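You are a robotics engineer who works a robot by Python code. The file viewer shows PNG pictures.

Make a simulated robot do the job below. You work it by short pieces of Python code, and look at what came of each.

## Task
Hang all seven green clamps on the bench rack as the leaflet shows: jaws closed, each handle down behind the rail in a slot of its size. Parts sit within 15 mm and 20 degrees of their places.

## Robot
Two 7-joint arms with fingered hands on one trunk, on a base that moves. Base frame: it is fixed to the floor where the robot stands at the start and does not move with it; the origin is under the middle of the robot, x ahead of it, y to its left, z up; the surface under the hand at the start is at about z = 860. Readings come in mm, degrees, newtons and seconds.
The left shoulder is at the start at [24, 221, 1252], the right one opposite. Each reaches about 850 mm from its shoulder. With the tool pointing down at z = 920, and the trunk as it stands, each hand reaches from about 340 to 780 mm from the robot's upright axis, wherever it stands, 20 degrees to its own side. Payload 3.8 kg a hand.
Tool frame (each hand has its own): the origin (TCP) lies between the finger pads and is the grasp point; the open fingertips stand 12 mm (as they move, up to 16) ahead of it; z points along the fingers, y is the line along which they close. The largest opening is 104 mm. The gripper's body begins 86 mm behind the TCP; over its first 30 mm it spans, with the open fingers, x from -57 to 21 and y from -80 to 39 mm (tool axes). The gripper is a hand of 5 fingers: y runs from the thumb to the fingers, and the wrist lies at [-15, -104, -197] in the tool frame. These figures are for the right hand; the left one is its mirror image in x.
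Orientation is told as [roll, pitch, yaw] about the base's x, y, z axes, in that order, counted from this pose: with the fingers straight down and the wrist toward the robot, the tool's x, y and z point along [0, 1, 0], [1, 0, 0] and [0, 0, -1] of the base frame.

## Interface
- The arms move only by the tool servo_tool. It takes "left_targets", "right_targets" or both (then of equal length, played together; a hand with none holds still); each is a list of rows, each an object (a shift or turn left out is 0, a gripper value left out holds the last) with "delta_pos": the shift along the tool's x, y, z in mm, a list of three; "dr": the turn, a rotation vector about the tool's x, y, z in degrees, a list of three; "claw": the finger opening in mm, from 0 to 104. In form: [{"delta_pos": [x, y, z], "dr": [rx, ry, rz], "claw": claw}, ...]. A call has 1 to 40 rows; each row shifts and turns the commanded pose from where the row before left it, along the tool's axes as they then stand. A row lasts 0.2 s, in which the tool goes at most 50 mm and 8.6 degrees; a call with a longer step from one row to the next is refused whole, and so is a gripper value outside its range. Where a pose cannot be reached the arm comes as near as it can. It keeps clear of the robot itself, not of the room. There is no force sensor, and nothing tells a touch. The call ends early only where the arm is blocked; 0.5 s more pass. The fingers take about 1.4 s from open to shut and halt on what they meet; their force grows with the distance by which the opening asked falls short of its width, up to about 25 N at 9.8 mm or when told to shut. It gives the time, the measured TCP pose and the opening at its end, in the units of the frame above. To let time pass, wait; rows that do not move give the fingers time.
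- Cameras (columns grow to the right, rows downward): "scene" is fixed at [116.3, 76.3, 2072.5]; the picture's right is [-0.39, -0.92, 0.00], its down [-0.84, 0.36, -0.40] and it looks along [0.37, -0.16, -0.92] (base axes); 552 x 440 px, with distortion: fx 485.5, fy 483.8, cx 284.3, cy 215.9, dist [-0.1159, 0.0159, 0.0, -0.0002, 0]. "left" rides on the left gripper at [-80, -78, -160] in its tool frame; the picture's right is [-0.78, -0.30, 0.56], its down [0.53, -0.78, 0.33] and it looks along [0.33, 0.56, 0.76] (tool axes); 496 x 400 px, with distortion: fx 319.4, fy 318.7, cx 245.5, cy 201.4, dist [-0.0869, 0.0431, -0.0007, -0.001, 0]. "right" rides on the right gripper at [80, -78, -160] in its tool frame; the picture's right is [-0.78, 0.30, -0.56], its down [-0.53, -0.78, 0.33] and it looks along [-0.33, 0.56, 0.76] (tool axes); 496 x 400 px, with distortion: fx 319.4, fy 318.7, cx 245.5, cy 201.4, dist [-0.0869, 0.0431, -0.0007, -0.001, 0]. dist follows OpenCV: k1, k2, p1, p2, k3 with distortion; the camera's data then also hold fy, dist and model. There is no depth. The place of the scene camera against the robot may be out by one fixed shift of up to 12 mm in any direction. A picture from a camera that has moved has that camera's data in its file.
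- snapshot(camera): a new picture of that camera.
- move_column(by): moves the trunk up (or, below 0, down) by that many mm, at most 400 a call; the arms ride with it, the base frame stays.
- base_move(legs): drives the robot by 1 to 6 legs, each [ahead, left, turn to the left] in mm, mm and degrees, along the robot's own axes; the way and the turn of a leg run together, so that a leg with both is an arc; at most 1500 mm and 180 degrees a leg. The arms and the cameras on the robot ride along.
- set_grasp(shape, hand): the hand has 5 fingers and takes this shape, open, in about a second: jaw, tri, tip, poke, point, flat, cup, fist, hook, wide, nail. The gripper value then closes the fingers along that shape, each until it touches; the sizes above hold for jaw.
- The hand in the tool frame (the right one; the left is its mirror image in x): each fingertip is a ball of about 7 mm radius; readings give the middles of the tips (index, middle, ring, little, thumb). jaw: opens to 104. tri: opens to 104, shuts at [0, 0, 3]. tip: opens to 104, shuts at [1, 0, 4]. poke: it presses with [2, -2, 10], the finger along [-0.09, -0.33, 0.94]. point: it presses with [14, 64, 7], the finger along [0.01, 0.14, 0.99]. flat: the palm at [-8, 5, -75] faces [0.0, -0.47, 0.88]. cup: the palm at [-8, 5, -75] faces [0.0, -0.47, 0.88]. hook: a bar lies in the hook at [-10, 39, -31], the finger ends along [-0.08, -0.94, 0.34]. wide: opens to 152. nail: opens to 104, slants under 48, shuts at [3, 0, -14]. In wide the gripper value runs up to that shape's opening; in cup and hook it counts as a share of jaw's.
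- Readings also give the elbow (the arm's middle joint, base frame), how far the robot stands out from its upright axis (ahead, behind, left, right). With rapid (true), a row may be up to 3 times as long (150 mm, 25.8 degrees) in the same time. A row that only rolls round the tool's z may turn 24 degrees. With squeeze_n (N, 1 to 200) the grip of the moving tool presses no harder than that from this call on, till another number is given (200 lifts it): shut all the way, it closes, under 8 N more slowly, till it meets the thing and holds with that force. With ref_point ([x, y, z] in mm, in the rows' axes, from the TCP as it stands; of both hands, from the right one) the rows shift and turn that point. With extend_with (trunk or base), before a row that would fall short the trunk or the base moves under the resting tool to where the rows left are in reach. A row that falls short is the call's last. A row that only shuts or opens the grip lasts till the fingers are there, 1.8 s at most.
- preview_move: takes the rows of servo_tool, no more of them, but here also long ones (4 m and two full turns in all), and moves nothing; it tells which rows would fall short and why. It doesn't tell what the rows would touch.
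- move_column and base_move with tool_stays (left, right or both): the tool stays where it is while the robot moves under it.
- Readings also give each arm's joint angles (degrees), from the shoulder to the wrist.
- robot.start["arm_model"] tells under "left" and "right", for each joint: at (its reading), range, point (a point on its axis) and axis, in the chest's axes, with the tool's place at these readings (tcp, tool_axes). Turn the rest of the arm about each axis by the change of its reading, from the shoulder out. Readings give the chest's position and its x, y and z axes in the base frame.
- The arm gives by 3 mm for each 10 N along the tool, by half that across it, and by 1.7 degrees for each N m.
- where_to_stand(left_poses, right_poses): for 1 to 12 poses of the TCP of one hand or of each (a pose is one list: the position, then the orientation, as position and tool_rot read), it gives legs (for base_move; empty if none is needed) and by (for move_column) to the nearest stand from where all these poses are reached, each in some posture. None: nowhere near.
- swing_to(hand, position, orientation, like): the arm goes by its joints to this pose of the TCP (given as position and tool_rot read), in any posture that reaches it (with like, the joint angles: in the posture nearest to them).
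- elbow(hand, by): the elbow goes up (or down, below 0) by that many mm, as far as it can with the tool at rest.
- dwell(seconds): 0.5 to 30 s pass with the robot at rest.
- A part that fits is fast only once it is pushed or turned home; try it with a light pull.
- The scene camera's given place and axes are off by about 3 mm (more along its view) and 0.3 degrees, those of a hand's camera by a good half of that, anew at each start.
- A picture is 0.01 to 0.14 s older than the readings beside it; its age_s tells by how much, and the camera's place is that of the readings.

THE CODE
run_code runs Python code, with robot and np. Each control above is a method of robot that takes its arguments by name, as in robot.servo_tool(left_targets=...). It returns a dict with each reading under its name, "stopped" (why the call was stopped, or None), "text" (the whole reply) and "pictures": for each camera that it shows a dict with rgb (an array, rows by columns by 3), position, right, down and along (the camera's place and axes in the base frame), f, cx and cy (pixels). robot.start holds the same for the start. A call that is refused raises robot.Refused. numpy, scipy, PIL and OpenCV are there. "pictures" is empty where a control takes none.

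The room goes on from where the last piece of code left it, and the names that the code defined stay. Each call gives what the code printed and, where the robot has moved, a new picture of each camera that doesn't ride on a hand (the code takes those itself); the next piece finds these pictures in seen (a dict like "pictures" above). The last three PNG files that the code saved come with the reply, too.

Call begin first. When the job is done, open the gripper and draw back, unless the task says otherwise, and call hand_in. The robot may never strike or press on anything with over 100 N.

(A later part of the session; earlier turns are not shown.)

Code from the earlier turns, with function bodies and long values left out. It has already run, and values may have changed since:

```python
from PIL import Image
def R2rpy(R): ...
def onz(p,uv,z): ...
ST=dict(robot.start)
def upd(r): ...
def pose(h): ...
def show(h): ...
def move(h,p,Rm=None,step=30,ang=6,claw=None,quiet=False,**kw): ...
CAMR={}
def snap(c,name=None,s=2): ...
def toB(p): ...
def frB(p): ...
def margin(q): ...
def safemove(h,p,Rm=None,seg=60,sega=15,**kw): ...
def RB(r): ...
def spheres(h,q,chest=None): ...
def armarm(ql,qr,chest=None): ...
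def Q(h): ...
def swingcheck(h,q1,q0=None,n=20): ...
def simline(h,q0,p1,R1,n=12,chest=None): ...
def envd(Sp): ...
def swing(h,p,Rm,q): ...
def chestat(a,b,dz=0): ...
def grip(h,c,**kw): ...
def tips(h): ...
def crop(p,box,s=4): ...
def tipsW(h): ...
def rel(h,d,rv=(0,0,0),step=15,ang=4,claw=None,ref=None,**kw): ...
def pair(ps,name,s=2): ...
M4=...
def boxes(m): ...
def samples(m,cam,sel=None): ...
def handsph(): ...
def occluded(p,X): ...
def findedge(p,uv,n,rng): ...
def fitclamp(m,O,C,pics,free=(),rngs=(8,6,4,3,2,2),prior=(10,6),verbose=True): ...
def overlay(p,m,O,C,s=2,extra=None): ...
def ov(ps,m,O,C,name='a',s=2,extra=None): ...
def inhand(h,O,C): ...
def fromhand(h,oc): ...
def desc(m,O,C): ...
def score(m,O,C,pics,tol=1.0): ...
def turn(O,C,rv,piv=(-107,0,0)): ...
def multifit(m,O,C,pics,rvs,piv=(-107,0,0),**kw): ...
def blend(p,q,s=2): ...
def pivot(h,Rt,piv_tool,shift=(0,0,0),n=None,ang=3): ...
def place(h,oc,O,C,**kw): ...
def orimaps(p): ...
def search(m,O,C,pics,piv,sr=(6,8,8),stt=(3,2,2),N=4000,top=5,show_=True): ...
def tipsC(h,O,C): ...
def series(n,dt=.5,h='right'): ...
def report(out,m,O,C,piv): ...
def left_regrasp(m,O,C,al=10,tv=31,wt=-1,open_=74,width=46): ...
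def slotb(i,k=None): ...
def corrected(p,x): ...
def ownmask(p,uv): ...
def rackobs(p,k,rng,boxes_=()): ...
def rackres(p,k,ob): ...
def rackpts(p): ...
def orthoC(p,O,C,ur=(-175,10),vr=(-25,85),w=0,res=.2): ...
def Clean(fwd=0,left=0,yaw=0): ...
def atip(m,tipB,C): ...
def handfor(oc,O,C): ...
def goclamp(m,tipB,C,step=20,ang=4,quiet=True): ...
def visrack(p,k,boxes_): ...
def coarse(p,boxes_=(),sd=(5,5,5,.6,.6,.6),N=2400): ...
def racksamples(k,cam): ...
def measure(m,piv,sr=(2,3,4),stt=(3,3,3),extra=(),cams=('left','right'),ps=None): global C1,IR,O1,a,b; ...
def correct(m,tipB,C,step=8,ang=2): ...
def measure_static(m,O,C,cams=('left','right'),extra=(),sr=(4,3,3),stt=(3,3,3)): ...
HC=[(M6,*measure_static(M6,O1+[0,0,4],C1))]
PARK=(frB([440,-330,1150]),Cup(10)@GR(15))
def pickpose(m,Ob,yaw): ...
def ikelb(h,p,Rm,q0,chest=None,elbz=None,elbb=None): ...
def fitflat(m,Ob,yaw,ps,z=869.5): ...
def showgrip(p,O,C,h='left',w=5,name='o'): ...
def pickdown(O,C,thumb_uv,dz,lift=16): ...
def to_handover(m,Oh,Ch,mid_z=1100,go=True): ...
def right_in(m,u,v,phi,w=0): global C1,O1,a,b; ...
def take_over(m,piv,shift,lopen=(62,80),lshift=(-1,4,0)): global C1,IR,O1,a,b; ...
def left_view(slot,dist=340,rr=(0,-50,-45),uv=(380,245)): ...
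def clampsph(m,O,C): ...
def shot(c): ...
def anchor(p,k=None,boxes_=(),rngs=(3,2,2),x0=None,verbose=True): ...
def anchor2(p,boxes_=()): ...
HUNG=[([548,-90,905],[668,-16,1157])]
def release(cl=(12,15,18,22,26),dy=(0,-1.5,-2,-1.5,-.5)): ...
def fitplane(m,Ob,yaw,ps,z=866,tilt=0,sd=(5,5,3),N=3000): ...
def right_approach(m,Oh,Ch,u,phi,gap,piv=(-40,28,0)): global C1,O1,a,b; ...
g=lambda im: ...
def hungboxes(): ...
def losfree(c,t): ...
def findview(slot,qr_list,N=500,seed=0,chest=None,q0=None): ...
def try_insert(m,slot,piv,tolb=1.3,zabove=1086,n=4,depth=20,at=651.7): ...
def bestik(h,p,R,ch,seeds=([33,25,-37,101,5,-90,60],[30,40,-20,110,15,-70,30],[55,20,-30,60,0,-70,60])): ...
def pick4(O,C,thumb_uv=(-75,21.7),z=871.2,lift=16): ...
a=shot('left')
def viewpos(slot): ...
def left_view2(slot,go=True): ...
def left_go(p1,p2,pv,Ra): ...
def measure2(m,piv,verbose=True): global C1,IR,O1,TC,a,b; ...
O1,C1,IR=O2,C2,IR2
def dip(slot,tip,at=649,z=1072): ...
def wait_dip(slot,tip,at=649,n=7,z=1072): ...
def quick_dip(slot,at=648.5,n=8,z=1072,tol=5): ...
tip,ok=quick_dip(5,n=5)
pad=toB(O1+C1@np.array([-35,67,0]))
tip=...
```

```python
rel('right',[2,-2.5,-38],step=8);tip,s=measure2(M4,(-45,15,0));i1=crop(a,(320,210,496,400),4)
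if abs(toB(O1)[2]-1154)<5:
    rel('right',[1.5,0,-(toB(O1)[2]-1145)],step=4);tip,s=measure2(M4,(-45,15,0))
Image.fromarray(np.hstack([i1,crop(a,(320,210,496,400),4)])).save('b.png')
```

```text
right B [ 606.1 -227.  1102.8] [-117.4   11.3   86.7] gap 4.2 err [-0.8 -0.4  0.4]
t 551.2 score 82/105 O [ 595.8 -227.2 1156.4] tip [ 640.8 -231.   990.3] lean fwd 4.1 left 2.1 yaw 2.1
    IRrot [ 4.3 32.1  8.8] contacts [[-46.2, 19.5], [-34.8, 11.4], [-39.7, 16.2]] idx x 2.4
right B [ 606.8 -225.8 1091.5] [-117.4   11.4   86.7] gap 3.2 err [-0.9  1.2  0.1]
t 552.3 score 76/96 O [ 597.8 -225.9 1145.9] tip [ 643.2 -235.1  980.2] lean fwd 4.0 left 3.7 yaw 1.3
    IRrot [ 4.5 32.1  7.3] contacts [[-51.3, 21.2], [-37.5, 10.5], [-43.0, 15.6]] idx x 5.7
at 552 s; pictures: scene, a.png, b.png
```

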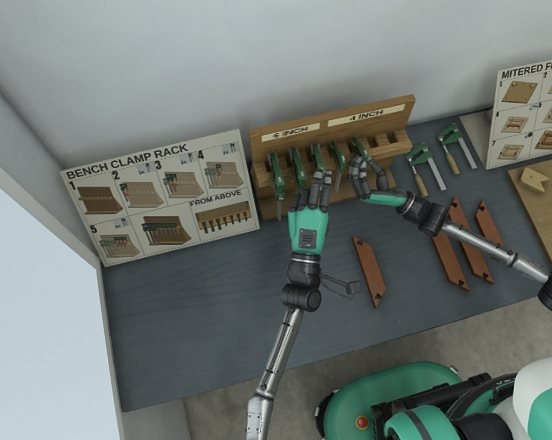

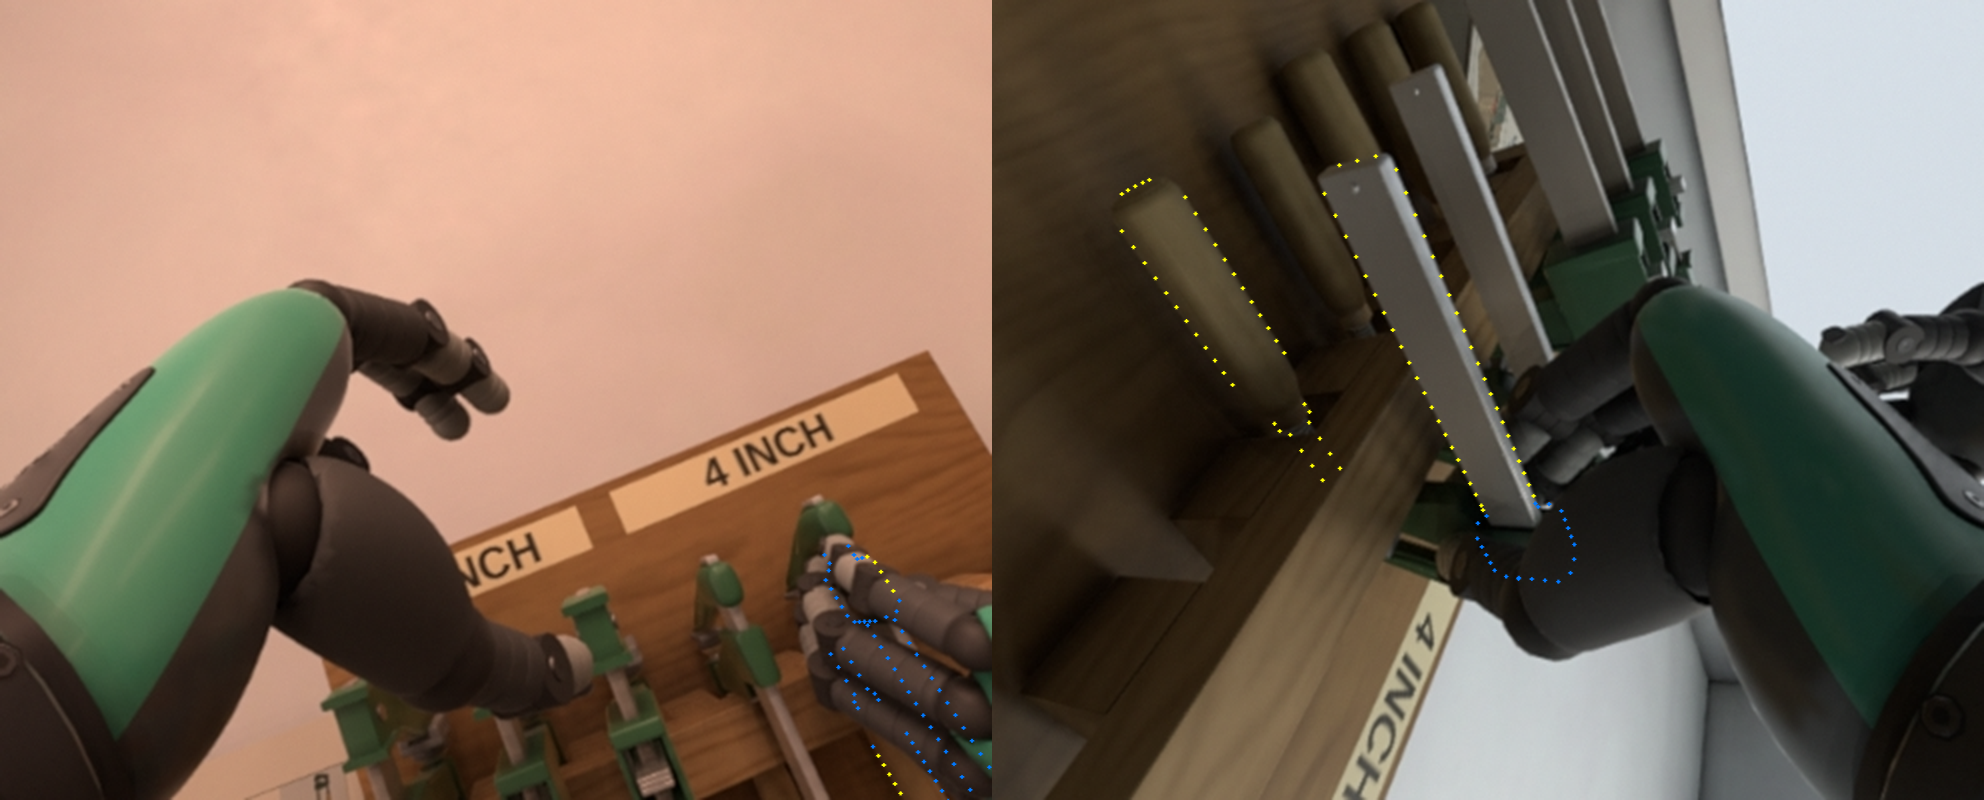

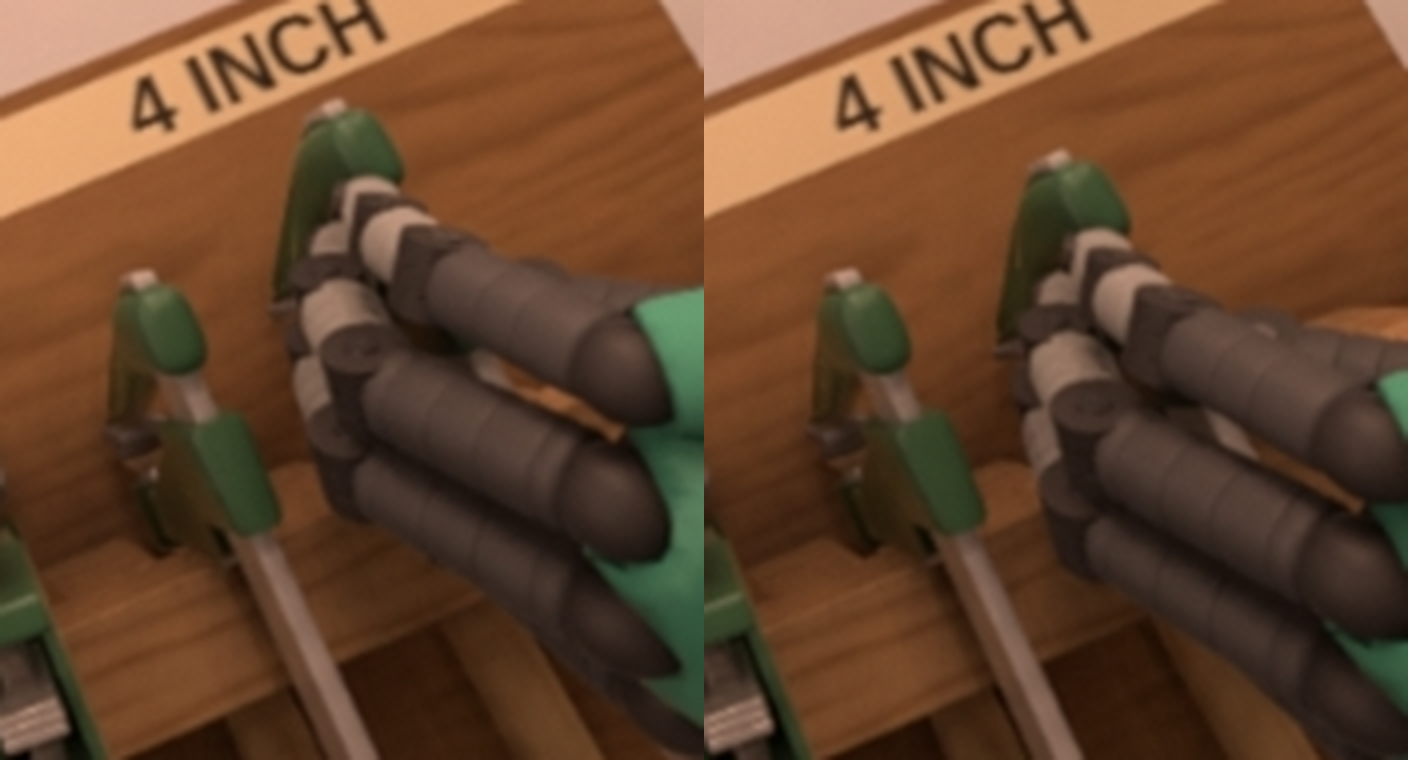

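```python
rel('right',[2,0,-4.5],step=2);tip,s=measure2(M4,(-45,15,0))
release(cl=(7,10,13,16,20),dy=(0,-1.,-1.2,-1.0,-.5))
rel('right',[-25,-2,0],step=6)
Os,Cs=measure_static(M4,frB([596,slotb(5)-2,1140]),Clean(0,0,2))
print(((tipsW('right')+frB([2.5,0,5.5])-Os)@Cs).round(1).tolist())
```

```text
right B [ 608.9 -226.2 1091.4] [-117.7   11.3   86.7] gap 3.8 err [ 0.2 -0.4  4.4]
t 553.4 score 77/97 O [ 599.4 -219.5 1144.6] tip [ 645.6 -241.   980.2] lean fwd 3.7 left 8.2 yaw 1.7
    IRrot [ 2.9 32.3  2.7] contacts [[-53.4, 23.3], [-35.0, 10.9], [-42.9, 16.6]] idx x 9.8
right jaw 21.2 [[4.3, 20.2, 4.0], [-10.5, 17.5, 4.5], [-27.9, 17.0, -0.4], [-42.5, 20.6, -12.4], [0.3, -17.7, 3.8]]
right B [ 585.3 -234.6 1086.4] [-117.4   11.5   86.6] gap 20.8 err [ 1.5 -2.2 -1. ]
left anchor 105/107 [4.4, 1.3, 2.9, 0.1, -0.1, -0.0] right anchor 43/43 [2.5, -0.0, 5.7, 0.1, -0.3, -0.1] score 85/116 O [ 598.3 -228.1 1142.7] tip [ 652.4 -230.5  979.3] lean fwd 0.9 left 2.1 yaw 3.5
[[-57.2, -3.8, 11.1], [-42.8, -11.4, 15.1], [-29.9, -24.0, 16.5], [-23.5, -41.6, 21.0], [-46.7, -6.2, -21.2]]
at 558 s; pictures: scene, a.png
```

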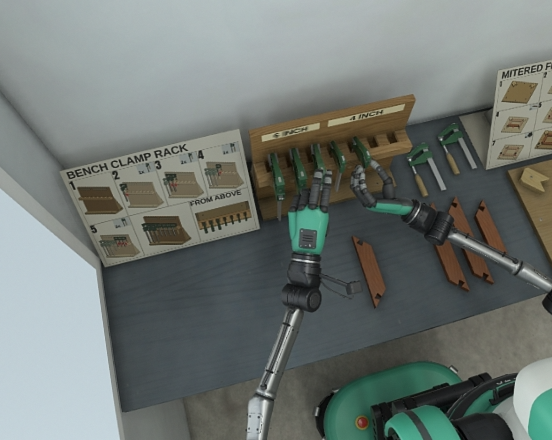

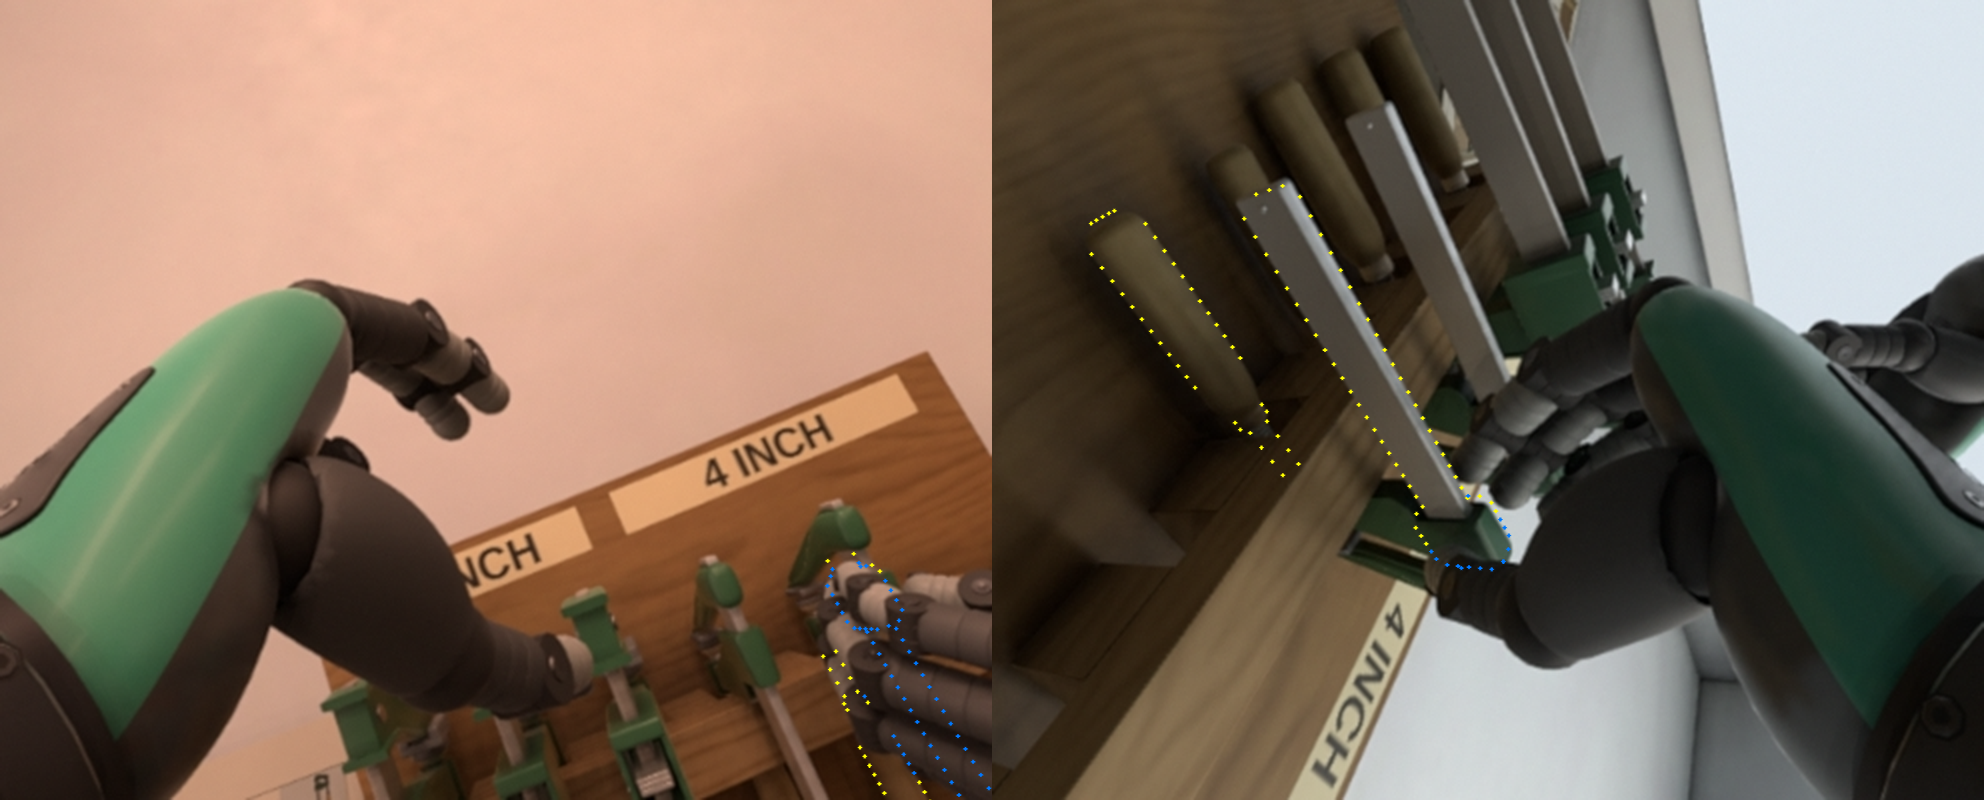

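```python
rel('right',[-1,11.5,2],step=2);rel('right',[0,-4,0],step=2)
rel('right',[-30,-3,0],step=8);rel('right',[-60,-50,25],[0,15,0],step=15,ang=4)
Os,Cs=measure_static(M4,frB([597,slotb(5),1140]),Clean(0,0,0));show('right')
```

```text
right B [ 583.4 -222.4 1087.8] [-117.4   11.5   86.6] gap 20.1 err [-0.9  0.6 -0.6]
right B [ 585.1 -225.  1088.7] [-117.4   11.5   86.6] gap 20.0 err [1.8 1.4 0.9]
right B [ 554.4 -228.2 1089.4] [-117.4   11.5   86.6] gap 20.0 err [-0.8 -0.2  0.7]
right B [ 493.1 -278.9 1113.5] [-102.3    9.9   89.6] gap 20.0 err [-1.3 -0.7 -0.9]
left anchor 112/113 [4.4, 1.2, 2.8, 0.1, -0.1, -0.0] right anchor 90/92 [2.5, 2.0, 5.3, -0.0, -0.3, -0.1] score 136/186 O [ 594.4 -224.8 1141.7] tip [ 650.5 -228.5  979. ] lean fwd 0.2 left 0.2 yaw -3.2
right [ 448.9 -345.6 1113.5] [-102.3    9.9   89.6] gap 20.0 q [  21.3   21.4  -36.   113.    34.8  -19.6 -109.1] elb [  -6.1 -627.4  996. ] t 562.9
at 563 s; pictures: scene, a.png
```

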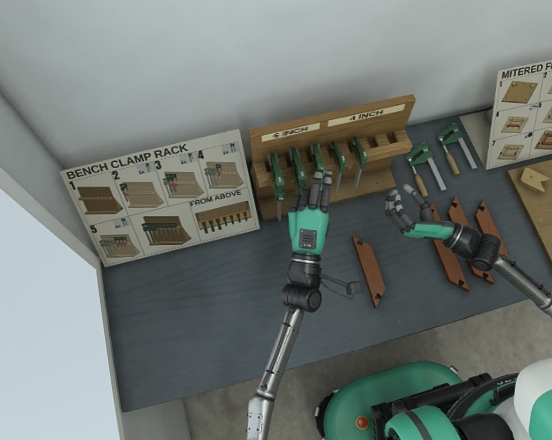

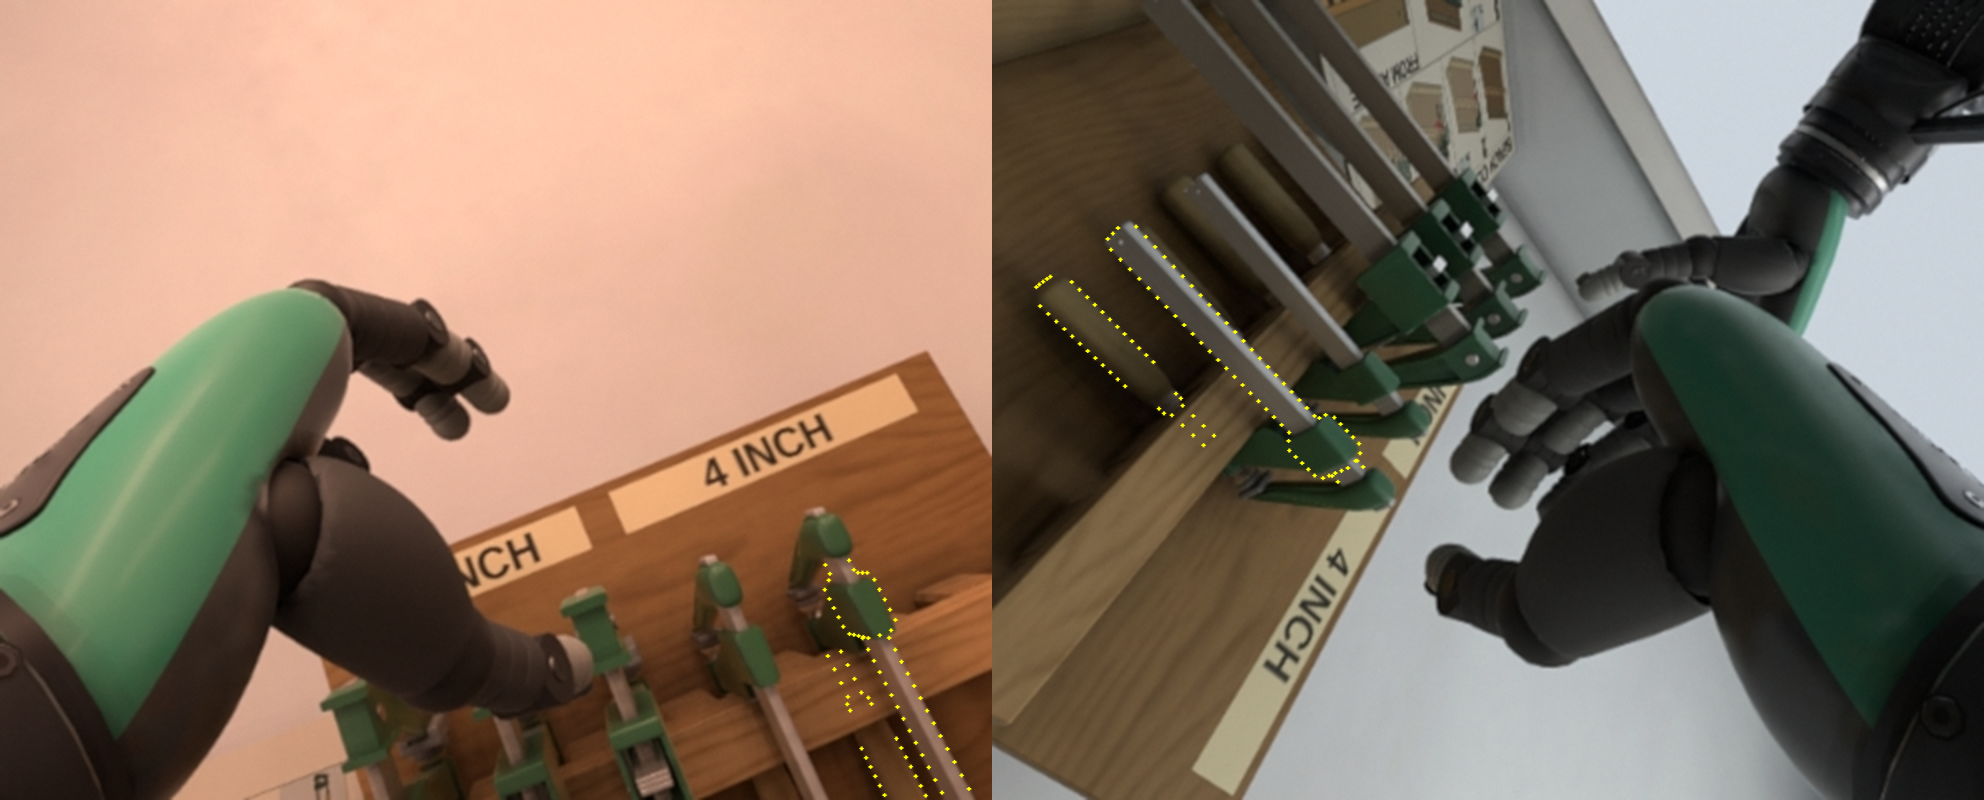

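```python
HC.append((M4,Os,Cs));HUNG[:]=[([548,-138,905],[668,-16,1157]),([580,-233,980],[668,-168,1146])]
for nm,ab in(('F',(731,-495)),('G',(771,-610))):
    p,R=pickpose(M4,ab,0)
    r=robot.where_to_stand(left_poses=[[*map(float,p),*map(float,R2rpy(R))],[*map(float,p+[0,0,60]),*map(float,R2rpy(R))]]);print(nm,r.get('text'))
s=snap('scene');Image.fromarray(crop(s,(300,300,552,440),5)).save('a.png')
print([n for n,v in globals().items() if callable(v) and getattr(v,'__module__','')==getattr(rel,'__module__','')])
print(ST['stands out'],ST['trunk travel left (down, up)'])
```

```text
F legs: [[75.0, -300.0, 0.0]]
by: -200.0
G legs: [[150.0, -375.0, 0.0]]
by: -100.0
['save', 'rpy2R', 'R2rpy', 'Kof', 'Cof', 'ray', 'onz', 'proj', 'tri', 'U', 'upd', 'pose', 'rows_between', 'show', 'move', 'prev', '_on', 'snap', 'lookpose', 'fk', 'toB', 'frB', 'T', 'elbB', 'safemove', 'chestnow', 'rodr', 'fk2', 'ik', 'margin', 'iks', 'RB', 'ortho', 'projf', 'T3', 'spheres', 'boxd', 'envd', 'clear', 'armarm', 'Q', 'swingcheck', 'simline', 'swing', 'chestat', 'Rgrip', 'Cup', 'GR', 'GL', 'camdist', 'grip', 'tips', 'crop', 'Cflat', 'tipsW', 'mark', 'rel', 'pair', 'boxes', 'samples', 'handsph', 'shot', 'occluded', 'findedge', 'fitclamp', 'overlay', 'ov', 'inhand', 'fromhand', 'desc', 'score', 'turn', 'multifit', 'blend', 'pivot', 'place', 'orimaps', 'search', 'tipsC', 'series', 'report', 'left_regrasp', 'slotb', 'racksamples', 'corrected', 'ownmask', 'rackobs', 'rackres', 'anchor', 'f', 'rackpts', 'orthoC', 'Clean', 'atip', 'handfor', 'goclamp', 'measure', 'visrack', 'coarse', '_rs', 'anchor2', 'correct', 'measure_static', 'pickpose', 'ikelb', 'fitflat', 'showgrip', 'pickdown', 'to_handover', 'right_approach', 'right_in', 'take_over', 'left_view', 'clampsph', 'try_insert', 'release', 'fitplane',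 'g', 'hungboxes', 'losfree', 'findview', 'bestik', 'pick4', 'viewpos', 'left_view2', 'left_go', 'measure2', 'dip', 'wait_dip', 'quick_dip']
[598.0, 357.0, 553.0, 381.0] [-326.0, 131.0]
at 563 s; pictures: scene, a.png
```

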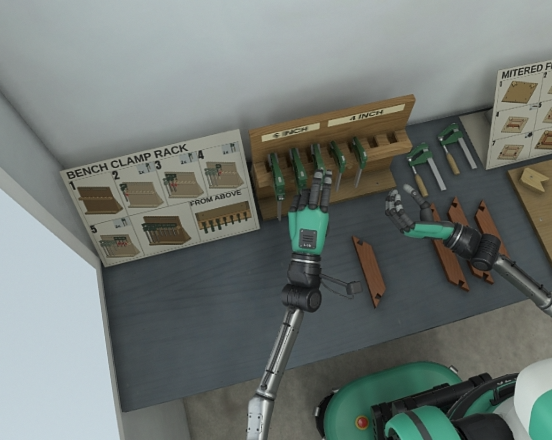

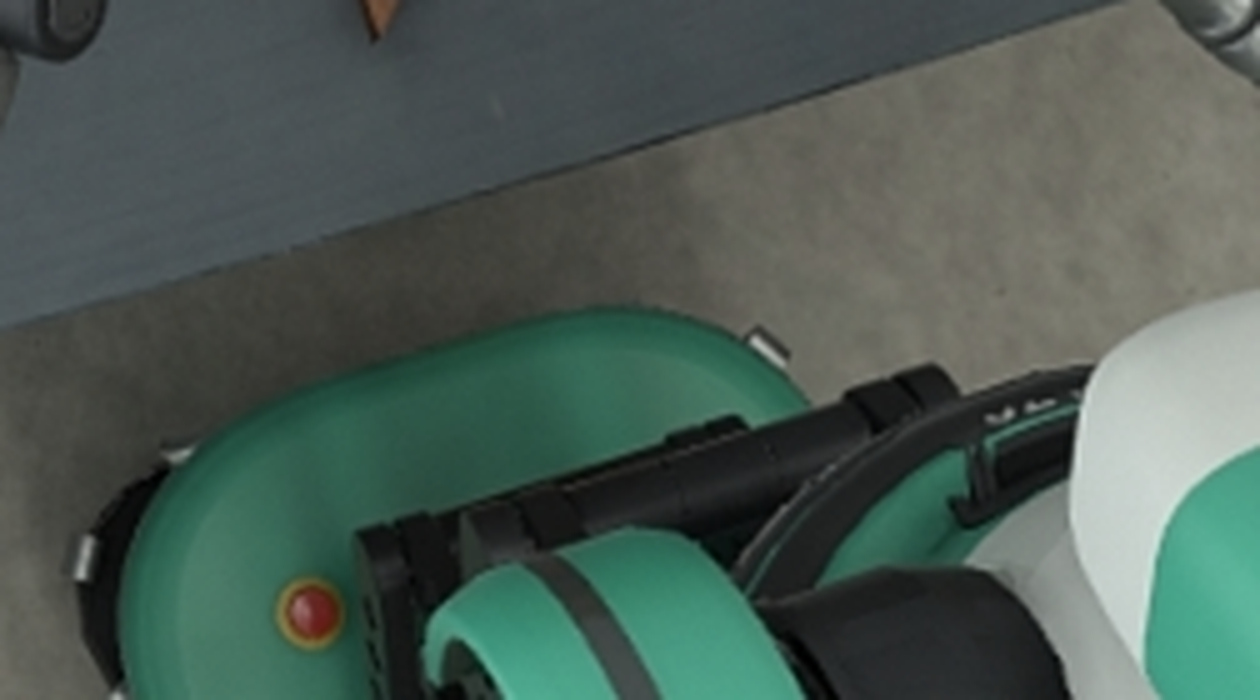

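```python
for nm,(x,y),zs in(('base front',(430,348),(0,150,300,400)),('table edge',(430,205),(860,)),('knee1',(360,532),(400,600,800)),('knee2',(935,365),(400,600,800,900)),('knee3',(740,418),(400,600)),('belly',(1000,385),(800,900,1000,1100)),('wheelL',(80,560),(50,200)),('wheelFL',(180,452),(50,200)),('wheelFR',(768,345),(50,200))):
    print(nm,[toB(onz(s,(300+x/5,300+y/5),z)).round().tolist() for z in zs])
print(toB(s['position']))
```

```text
base front [[195.0, -369.0, 0.0], [188.0, -336.0, 150.0], [182.0, -303.0, 300.0], [177.0, -280.0, 400.0]]
table edge [[223.0, -201.0, 860.0]]
knee1 [[77.0, -198.0, 400.0], [81.0, -163.0, 600.0], [84.0, -128.0, 800.0]]
knee2 [[69.0, -610.0, 400.0], [73.0, -526.0, 600.0], [78.0, -442.0, 800.0], [80.0, -400.0, 900.0]]
knee3 [[75.0, -467.0, 400.0], [79.0, -400.0, 600.0]]
belly [[58.0, -472.0, 800.0], [62.0, -428.0, 900.0], [65.0, -383.0, 1000.0], [69.0, -339.0, 1100.0]]
wheelL [[111.0, -39.0, 50.0], [110.0, -29.0, 200.0]]
wheelFL [[169.0, -139.0, 50.0], [165.0, -122.0, 200.0]]
wheelFR [[117.0, -628.0, 50.0], [116.0, -575.0, 200.0]]
[ 104.4   91.9 2072.5]
at 563 s; pictures: none, as the robot has not moved
```

```python
for nm,ab in(('F',(731,-495)),('G',(771,-610))):
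    p,R=pickpose(M4,ab,0)
    for base in((15,-640,0),(15,-700,0),(15,-760,0),(15,-760,-60),(15,-820,0),(15,-820,-60)):
        ch=chestat(*base);q,e,pts=bestik('left',p,R,ch);d=envd(spheres('left',q,ch));d.pop('table')
        print(nm,base,q.round(0),'err',round(e),'mg',round(margin(q)),{k:round(v) for k,v in d.items() if v<50})
pL=frB([420,-200,1120]);RL=RB([0,-30,5])
qa=simline('left',Q('left'),frB([460,-120,1170]),pose('left')[1]);qb=simline('left',qa,pL,RL)
pR=frB([450,-470,1140]);qr=simline('right',Q('right'),pR,PARK[1]);print(armarm(qb,qr))
```

```text
F (15, -640, 0) [ 53.  13. -40.  53.  15. -61.  38.] err 0 mg 36 {'wall': 47, 'rack': 36, 'leaf2': 50}
F (15, -700, 0) [ 52.  19. -37.  54.  20. -59.  33.] err 0 mg 42 {'wall': 47, 'rack': 36, 'leaf2': 50}
F (15, -760, 0) [ 52.  24. -35.  52.  25. -56.  26.] err 0 mg 47 {'wall': 47, 'rack': 36, 'leaf2': 50}
F (15, -760, -60) [ 54.  26. -32.  60.  26. -65.  26.] err 0 mg 49 {'wall': 47, 'rack': 36, 'leaf2': 50}
F (15, -820, 0) [ 52.  25. -26.  46.  26. -54.  15.] err 0 mg 44 {'wall': 47, 'rack': 36, 'leaf2': 50}
F (15, -820, -60) [ 55.  30. -30.  55.  31. -62.  18.] err 0 mg 53 {'wall': 47, 'rack': 36, 'leaf2': 50}
G (15, -640, 0) [ 65.  -5. -48.  28.  11. -55.  47.] err 29 mg 18 {'wall': 31, 'leaf2': 22}
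G (15, -700, 0) [ 66.  -1. -47.  25.  17. -51.  40.] err 11 mg 22 {'wall': 16, 'leaf2': 18}
G (15, -760, 0) [ 65.   2. -33.  23.  12. -48.  30.] err 0 mg 21 {'wall': 7, 'leaf2': 13}
G (15, -760, -60) [ 65.   8. -38.  39.  18. -61.  32.] err 0 mg 31 {'wall': 7, 'leaf2': 13}
G (15, -820, 0) [ 65.   9. -35.  25.  20. -48.  24.] err 0 mg 23 {'wall': 7, 'leaf2': 13}
G (15, -820, -60) [ 64.  14. -35.  40.  22. -59.  26.] err 0 mg 37 {'wall': 7, 'leaf2': 13}
left line: q [  8.1  70.7 -23.6 127.  104.5  29.  -36.9] err 0.1 margin 17 clear (38, 'hung0') elbow [   5.4  182.2 1149.6]
left line: q [  11.7   -8.6  -21.9  136.9  152.3   83.  -169.2] err 143.8 margin 2 clear (68, 'hung0') elbow [  41.3 -144.1  975.1]
right line: q [ 10.7  56.2  -6.7 128.   81.8 -35.4 -97.7] err 0.0 margin 16 clear (88, 'hung1') elbow [  23.  -772.4 1094.8]
142.86407241429794
at 563 s; pictures: none, as the robot has not moved
```

```python
safemove('right',pR,PARK[1],seg=110,sega=20)
move('left',frB([460,-110,1170]),quiet=True)
pL=frB([450,-150,1120]);RL=RB([0,-25,8])
q=ikelb('left',pL,RL,[30,35,-20,120,10,-70,30],elbb=70)[0];print(q);c_=swingcheck('left',q)
if c_>30:
    grip('left',62);swing('left',pL,RL,q)
```

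```text
right [ 379.2 -530.  1138.2] [-75.1   0.   92. ] gap 20.0 q [  9.7  56.6  -5.9 128.4  82.3 -35.2 -98.1] elb [ -87.6 -769.4 1096.5] t 565.3
   err [-0.1 -1.3 -1.8] 0.1
[ 37.2  35.9 -32.6 131.7   6.3 -93.9  49.3]
{'table': 132, 'rack': 124, 'hung0': 53, 'hung1': 85} arm-arm 152 tcp box [ 412.4 -237.3 1074.8] [ 460.1 -108.1 1168.7]
left [ 425.1 -210.4 1120.5] [ -0.2 -25.1   0.3] gap 62.6 q [ 64.7  54.4 -61.  131.5  21.2 -88.2  72.6] elb [ 161.2  114.  1176.3] t 570.1
at 570 s; pictures: scene
```

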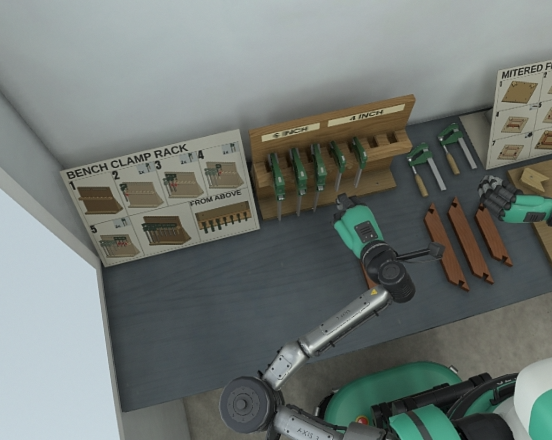

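```python
r=upd(robot.base_move(legs=[[0,-250,0]]));print(ST['robot x, y, heading'],toB([*ST['robot x, y, heading'][:2],0]),ST['stands out'])
l=shot('left');rr_=shot('right');Image.fromarray(np.hstack([crop(l,(0,0,496,400),2),crop(rr_,(0,0,496,400),2)])).save('a.png')
```

```text
[-130.2, -544.4, -7.9] [ -52.2 -557.3    0. ] [555.0, 357.0, 515.0, 541.0]
at 572 s; pictures: scene, a.png
```

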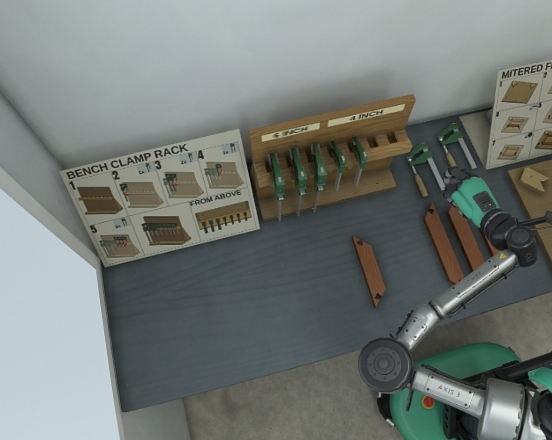

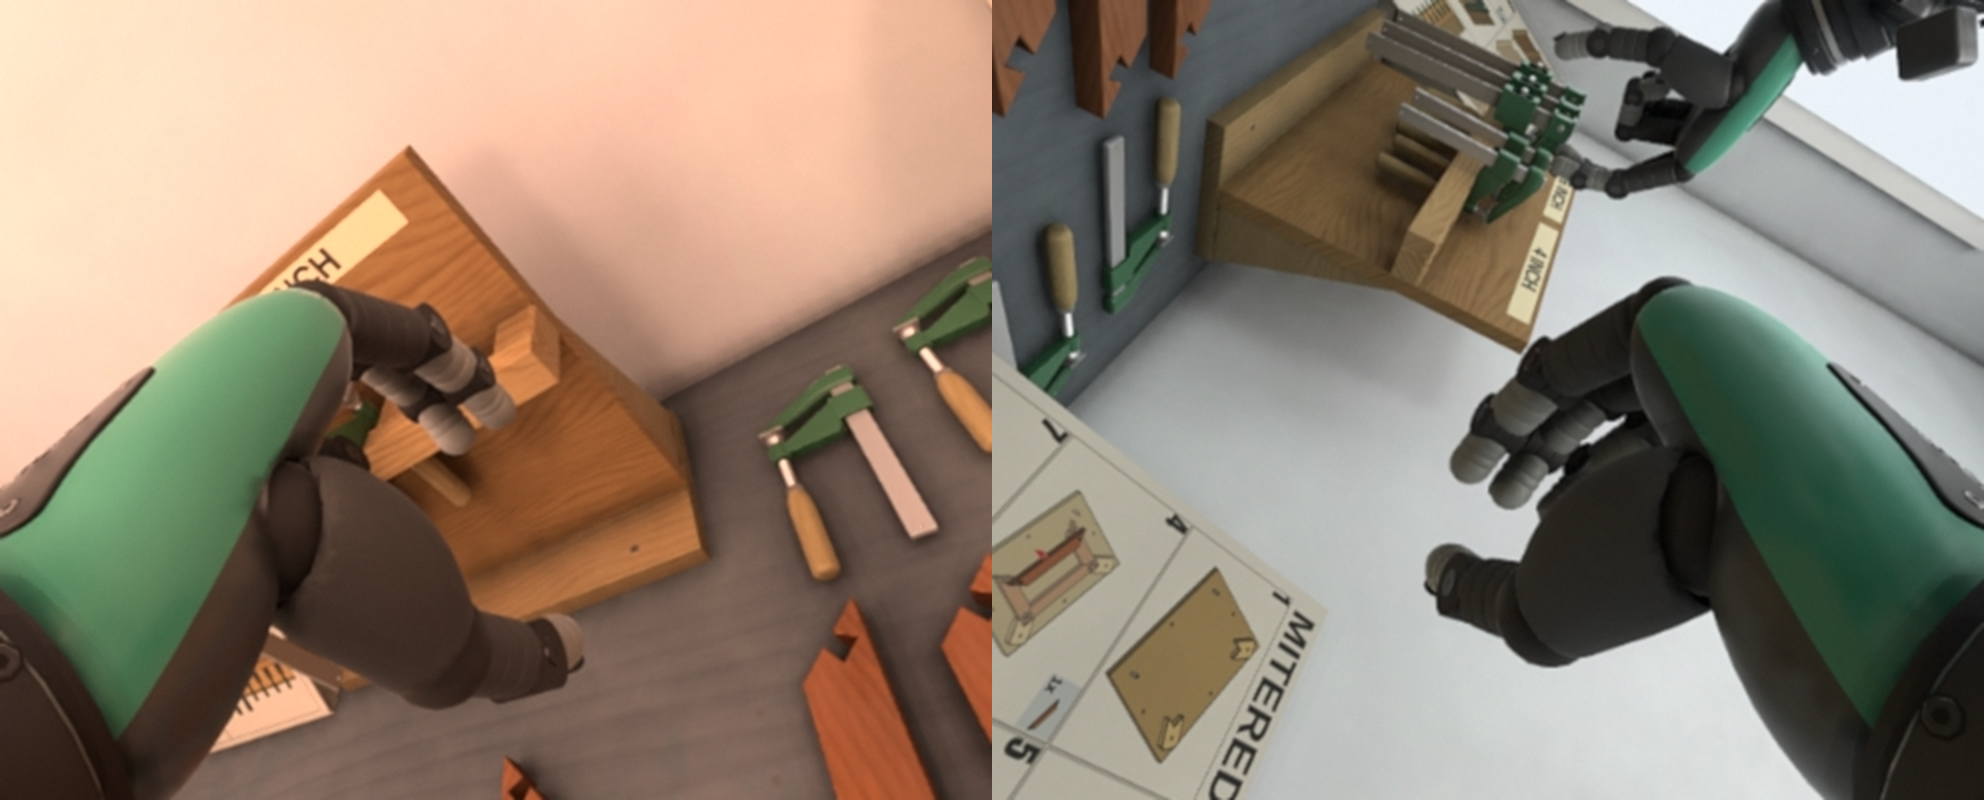

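```python
pcur,Rcur=pose('left');Rl=RB([25,-35,-55]);pl=pcur+frB([0,-40,30])
d=Rl@CAMR['left'][:,2];print('cam dir',toB(d))
qa=simline('left',Q('left'),pl,Rl);print(armarm(qa,Q('right')))
for rr in([0,-30,-70],[-20,-30,-80],[0,-25,-95],[20,-20,-95],[-30,-20,-60]):
    Rl=RB(rr);print(rr,toB(Rl@CAMR['left'][:,2]).round(2));qa=simline('left',Q('left'),pl,Rl);print(armarm(qa,Q('right')))
```

```text
cam dir [ 1.  -0.3 -0.1]
left line: q [ 68.3  72.6 -66.1 130.7  37.4 -28.9  28.3] err 0.0 margin 9 clear (136, 'rack') elbow [  77.   -63.8 1215.3]
188.74009461228042
[0, -30, -70] [ 0.6 -0.7 -0.4]
left line: q [ 65.9  60.7 -54.1 101.7 122.2 -50.3 -45.5] err 0.1 margin 11 clear (134, 'rack') elbow [ 123.4  -91.5 1192.7]
191.6505627330039
[-20, -30, -80] [ 0.2 -0.9 -0.4]
left line: q [ 69.9  41.8 -51.3  71.7 132.4 -83.1 -52.2] err 0.1 margin 12 clear (80, 'hung1') elbow [ 191.4 -156.6 1178. ]
191.56088885226328
[0, -25, -95] [ 0.3 -0.8 -0.5]
left line: q [ 73.4  44.9 -54.7  78.6 128.1 -80.6 -64.1] err 0.1 margin 12 clear (117, 'hung1') elbow [ 186.3 -144.9 1193.7]
186.46703603168797
[20, -20, -95] [ 0.5 -0.8 -0.4]
left line: q [ 73.1  57.6 -58.5  98.9 121.3 -59.8 -66.8] err 0.1 margin 11 clear (135, 'rack') elbow [ 141.9 -101.1 1206.3]
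180.6508143607876
[-30, -20, -60] [ 0.3 -0.7 -0.6]
left line: q [ 67.1  46.5 -48.8  81.6 123.2 -74.4 -28.3] err 0.1 margin 12 clear (109, 'hung1') elbow [ 173.7 -137.7 1175.2]
193.31868675734006
at 572 s; pictures: none, as the robot has not moved
```

```python
Rl=RB([0,-30,-70])
safemove('left',pl,Rl,seg=100,sega=40,ang=8);l2=shot('left');Image.fromarray(crop(l2,(0,0,496,400),2)).save('a.png')
safemove('left',pcur,Rcur,seg=100,sega=40,ang=8)
```

```text
left [ 383.6 -495.8 1150.4] [ -0.1 -30.5 -78.1] gap 62.6 q [ 63.6  60.6 -51.6 102.  122.  -50.7 -45.8] elb [ 107.2 -111.3 1189.8] t 575.2
   err [-1.3 -0.7  0.6] 0.5
left [ 391.9 -457.  1121.7] [ -0.1 -25.3  -0.3] gap 62.6 q [ 67.1  55.6 -63.2 131.5  22.  -86.8  73.5] elb [ 129.8 -130.6 1184.4] t 577.9
   err [ 1.4 -1.5  1.9] 0.4
at 578 s; pictures: scene, a.png
```

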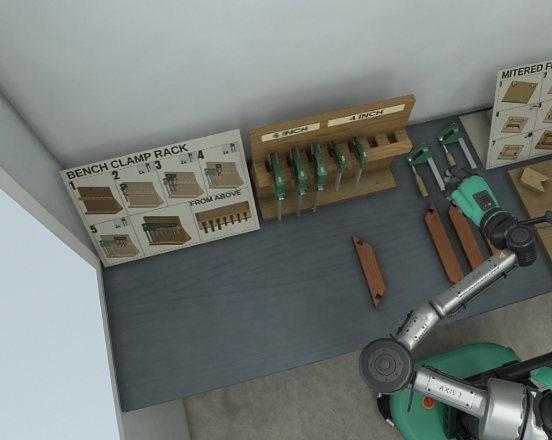

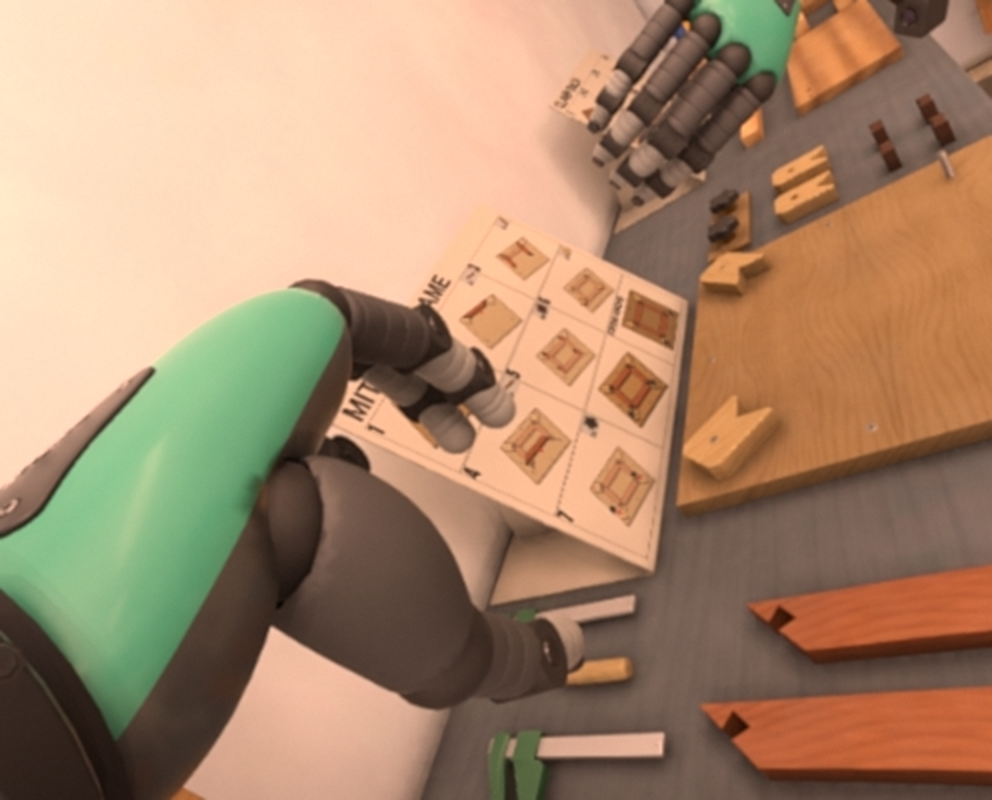

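```python
r=upd(robot.base_move(legs=[[0,-130,0],[65,0,0]]));print(ST['robot x, y, heading'],toB([*ST['robot x, y, heading'][:2],0]),ST['stands out']);show('left');show('right')
l=shot('left');OF,CF=fitplane(M4,(733,-495),0,[l],z=866,tilt=0.8,sd=(8,8,4));OG,CG=fitplane(M4,(773,-610),0,[l],z=866,tilt=0.8,sd=(8,8,4))
im=overlay(l,M4,OF,CF,2);im2=overlay(l,M4,OG,CG,2);Image.fromarray(np.hstack([im,im2])).save('a.png')
p,R=pickpose(M4,toB(OF)[:2],0)
qa=simline('left',Q('left'),p+frB([-40,-20,130]),R);qb=simline('left',qa,p+[0,0,50],R);qc=simline('left',qb,p,R)
```

```text
[-85.7, -682.7, -7.7] [  11.3 -688.     0. ] [556.0, 388.0, 516.0, 543.0]
left [ 438.6 -593.5 1120.5] [  0.1 -25.2  -0.5] gap 62.6 q [ 67.1  55.5 -63.3 131.4  22.1 -86.8  73.2] elb [ 174.7 -267.6 1184.2] t 580.8
right [ 390.2 -912.6 1139.3] [-75.2   0.2  91.9] gap 20.0 q [ 10.   56.6  -5.9 128.5  81.9 -35.3 -97.7] elb [  -72.8 -1153.3  1096.5] t 580.8
plane z 866 fit [ 727.1 -494.2    0.7] score 89.8/111
plane z 866 fit [ 769.1 -612.    -0.3] score 88.5/110
left line: q [ 69.9  36.5 -65.   80.2  41.3 -73.6  52.6] err 0.0 margin 16 clear (55, 'rack') elbow [ 269.8 -314.2 1167.7]
left line: q [ 67.   29.1 -67.1  60.5  39.8 -59.7  47.1] err 0.0 margin 42 clear (30, 'table') elbow [ 280.9 -348.2 1147.2]
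left line: q [ 63.9  26.  -68.4  54.   37.9 -53.4  47.6] err 0.0 margin 49 clear (-20, 'table') elbow [ 280.  -363.1 1130.8]
at 581 s; pictures: scene, a.png
```

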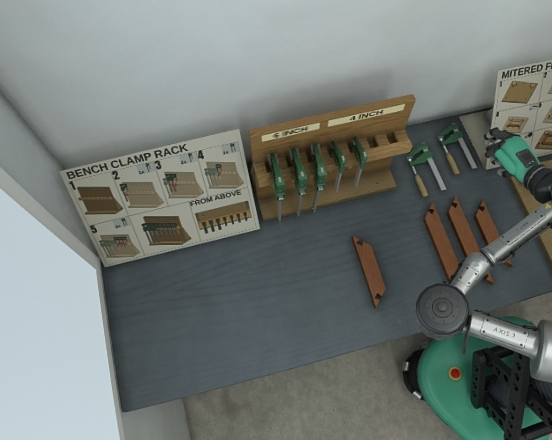

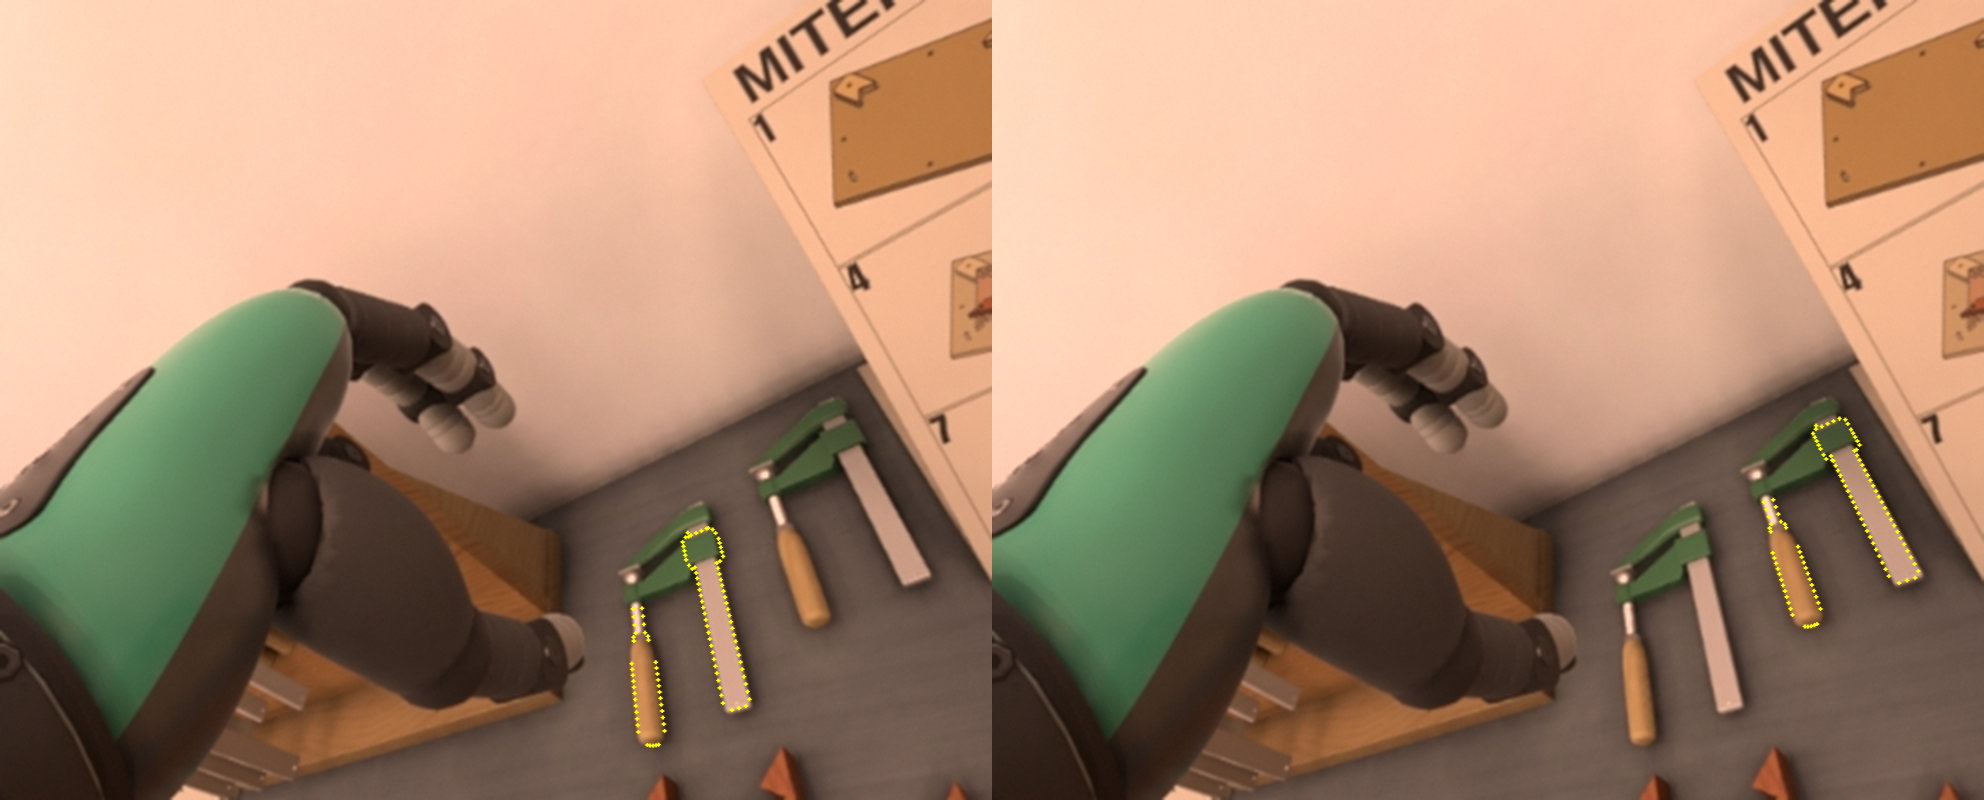

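```python
for nm,uv in(('wall1',(600,490)),('wall2',(850,366)),('stand back',(860,368)),('stand',(985,585)),('rack corner',(562,705))): print(nm,toB(onz(l,(uv[0]/2,uv[1]/2),860)).round(1))
lFG=l
p,R=pickpose(M4,toB(OF)[:2],0.7)
safemove('left',p+frB([-60,-20,150]),R,seg=100,sega=20) and safemove('left',p+[0,0,50],R,seg=80,sega=20);tips('left')
l=shot('left');Oc,Cc=fitplane(M4,toB(OF)[:2],0.7,[l],z=866,tilt=0.8,sd=(3,3,2))
print(((tipsW('left')-Oc)@Cc).round(1).tolist())
Image.fromarray(showgrip(l,Oc,Cc)).save('a.png');Image.fromarray(overlay(l,M4,Oc,Cc,2)).save('b.png')
```

```text
wall1 [ 796.1 -411.5  860. ]
wall2 [ 800.6 -640.4  860. ]
stand back [ 793.7 -645.6  860. ]
stand [ 601.1 -640.5  860. ]
rack corner [ 607.8 -367.3  860. ]
left [ 496.4 -585.1 1069.5] [ -0.4 -12.7   2.1] gap 62.6 q [ 67.   49.2 -62.5 112.2  32.1 -81.7  65.7] elb [ 191.7 -293.7 1171.9] t 581.9
   err [ 0.2 -2.7 -1.5] 0.2
left [ 553.6 -570.  1024.2] [0.2 0.1 4.4] gap 62.6 q [ 70.4  39.9 -63.8  87.5  42.2 -78.5  54.7] elb [ 216.2 -333.3 1172.9] t 583.1
   err [-0.2  1.4  2.7] 0.3
left [ 616.1 -560.2  923.8] [ 0.2 -0.2  4.9] gap 62.6 q [ 66.2  29.3 -65.4  62.   38.  -61.3  48.2] elb [ 227.3 -383.5 1146.2] t 585.1
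   err [ 0.1 -0.2  2.3] 0.4
left tri 62.6 [[-8.2, 37.2, 4.2], [9.2, 37.3, 4.7], [24.7, -7.3, -54.8], [37.7, -8.1, -61.6], [0.4, -39.0, 2.8]]
plane z 866 fit [ 725.2 -495.     0.9] score 65.3/106
[[1.4, 27.5, 53.7], [-2.1, 44.6, 53.2], [-49.9, 50.1, 112.0], [-53.6, 62.6, 118.8], [-74.9, 19.9, 53.8]]
at 585 s; pictures: scene, a.png, b.png
```

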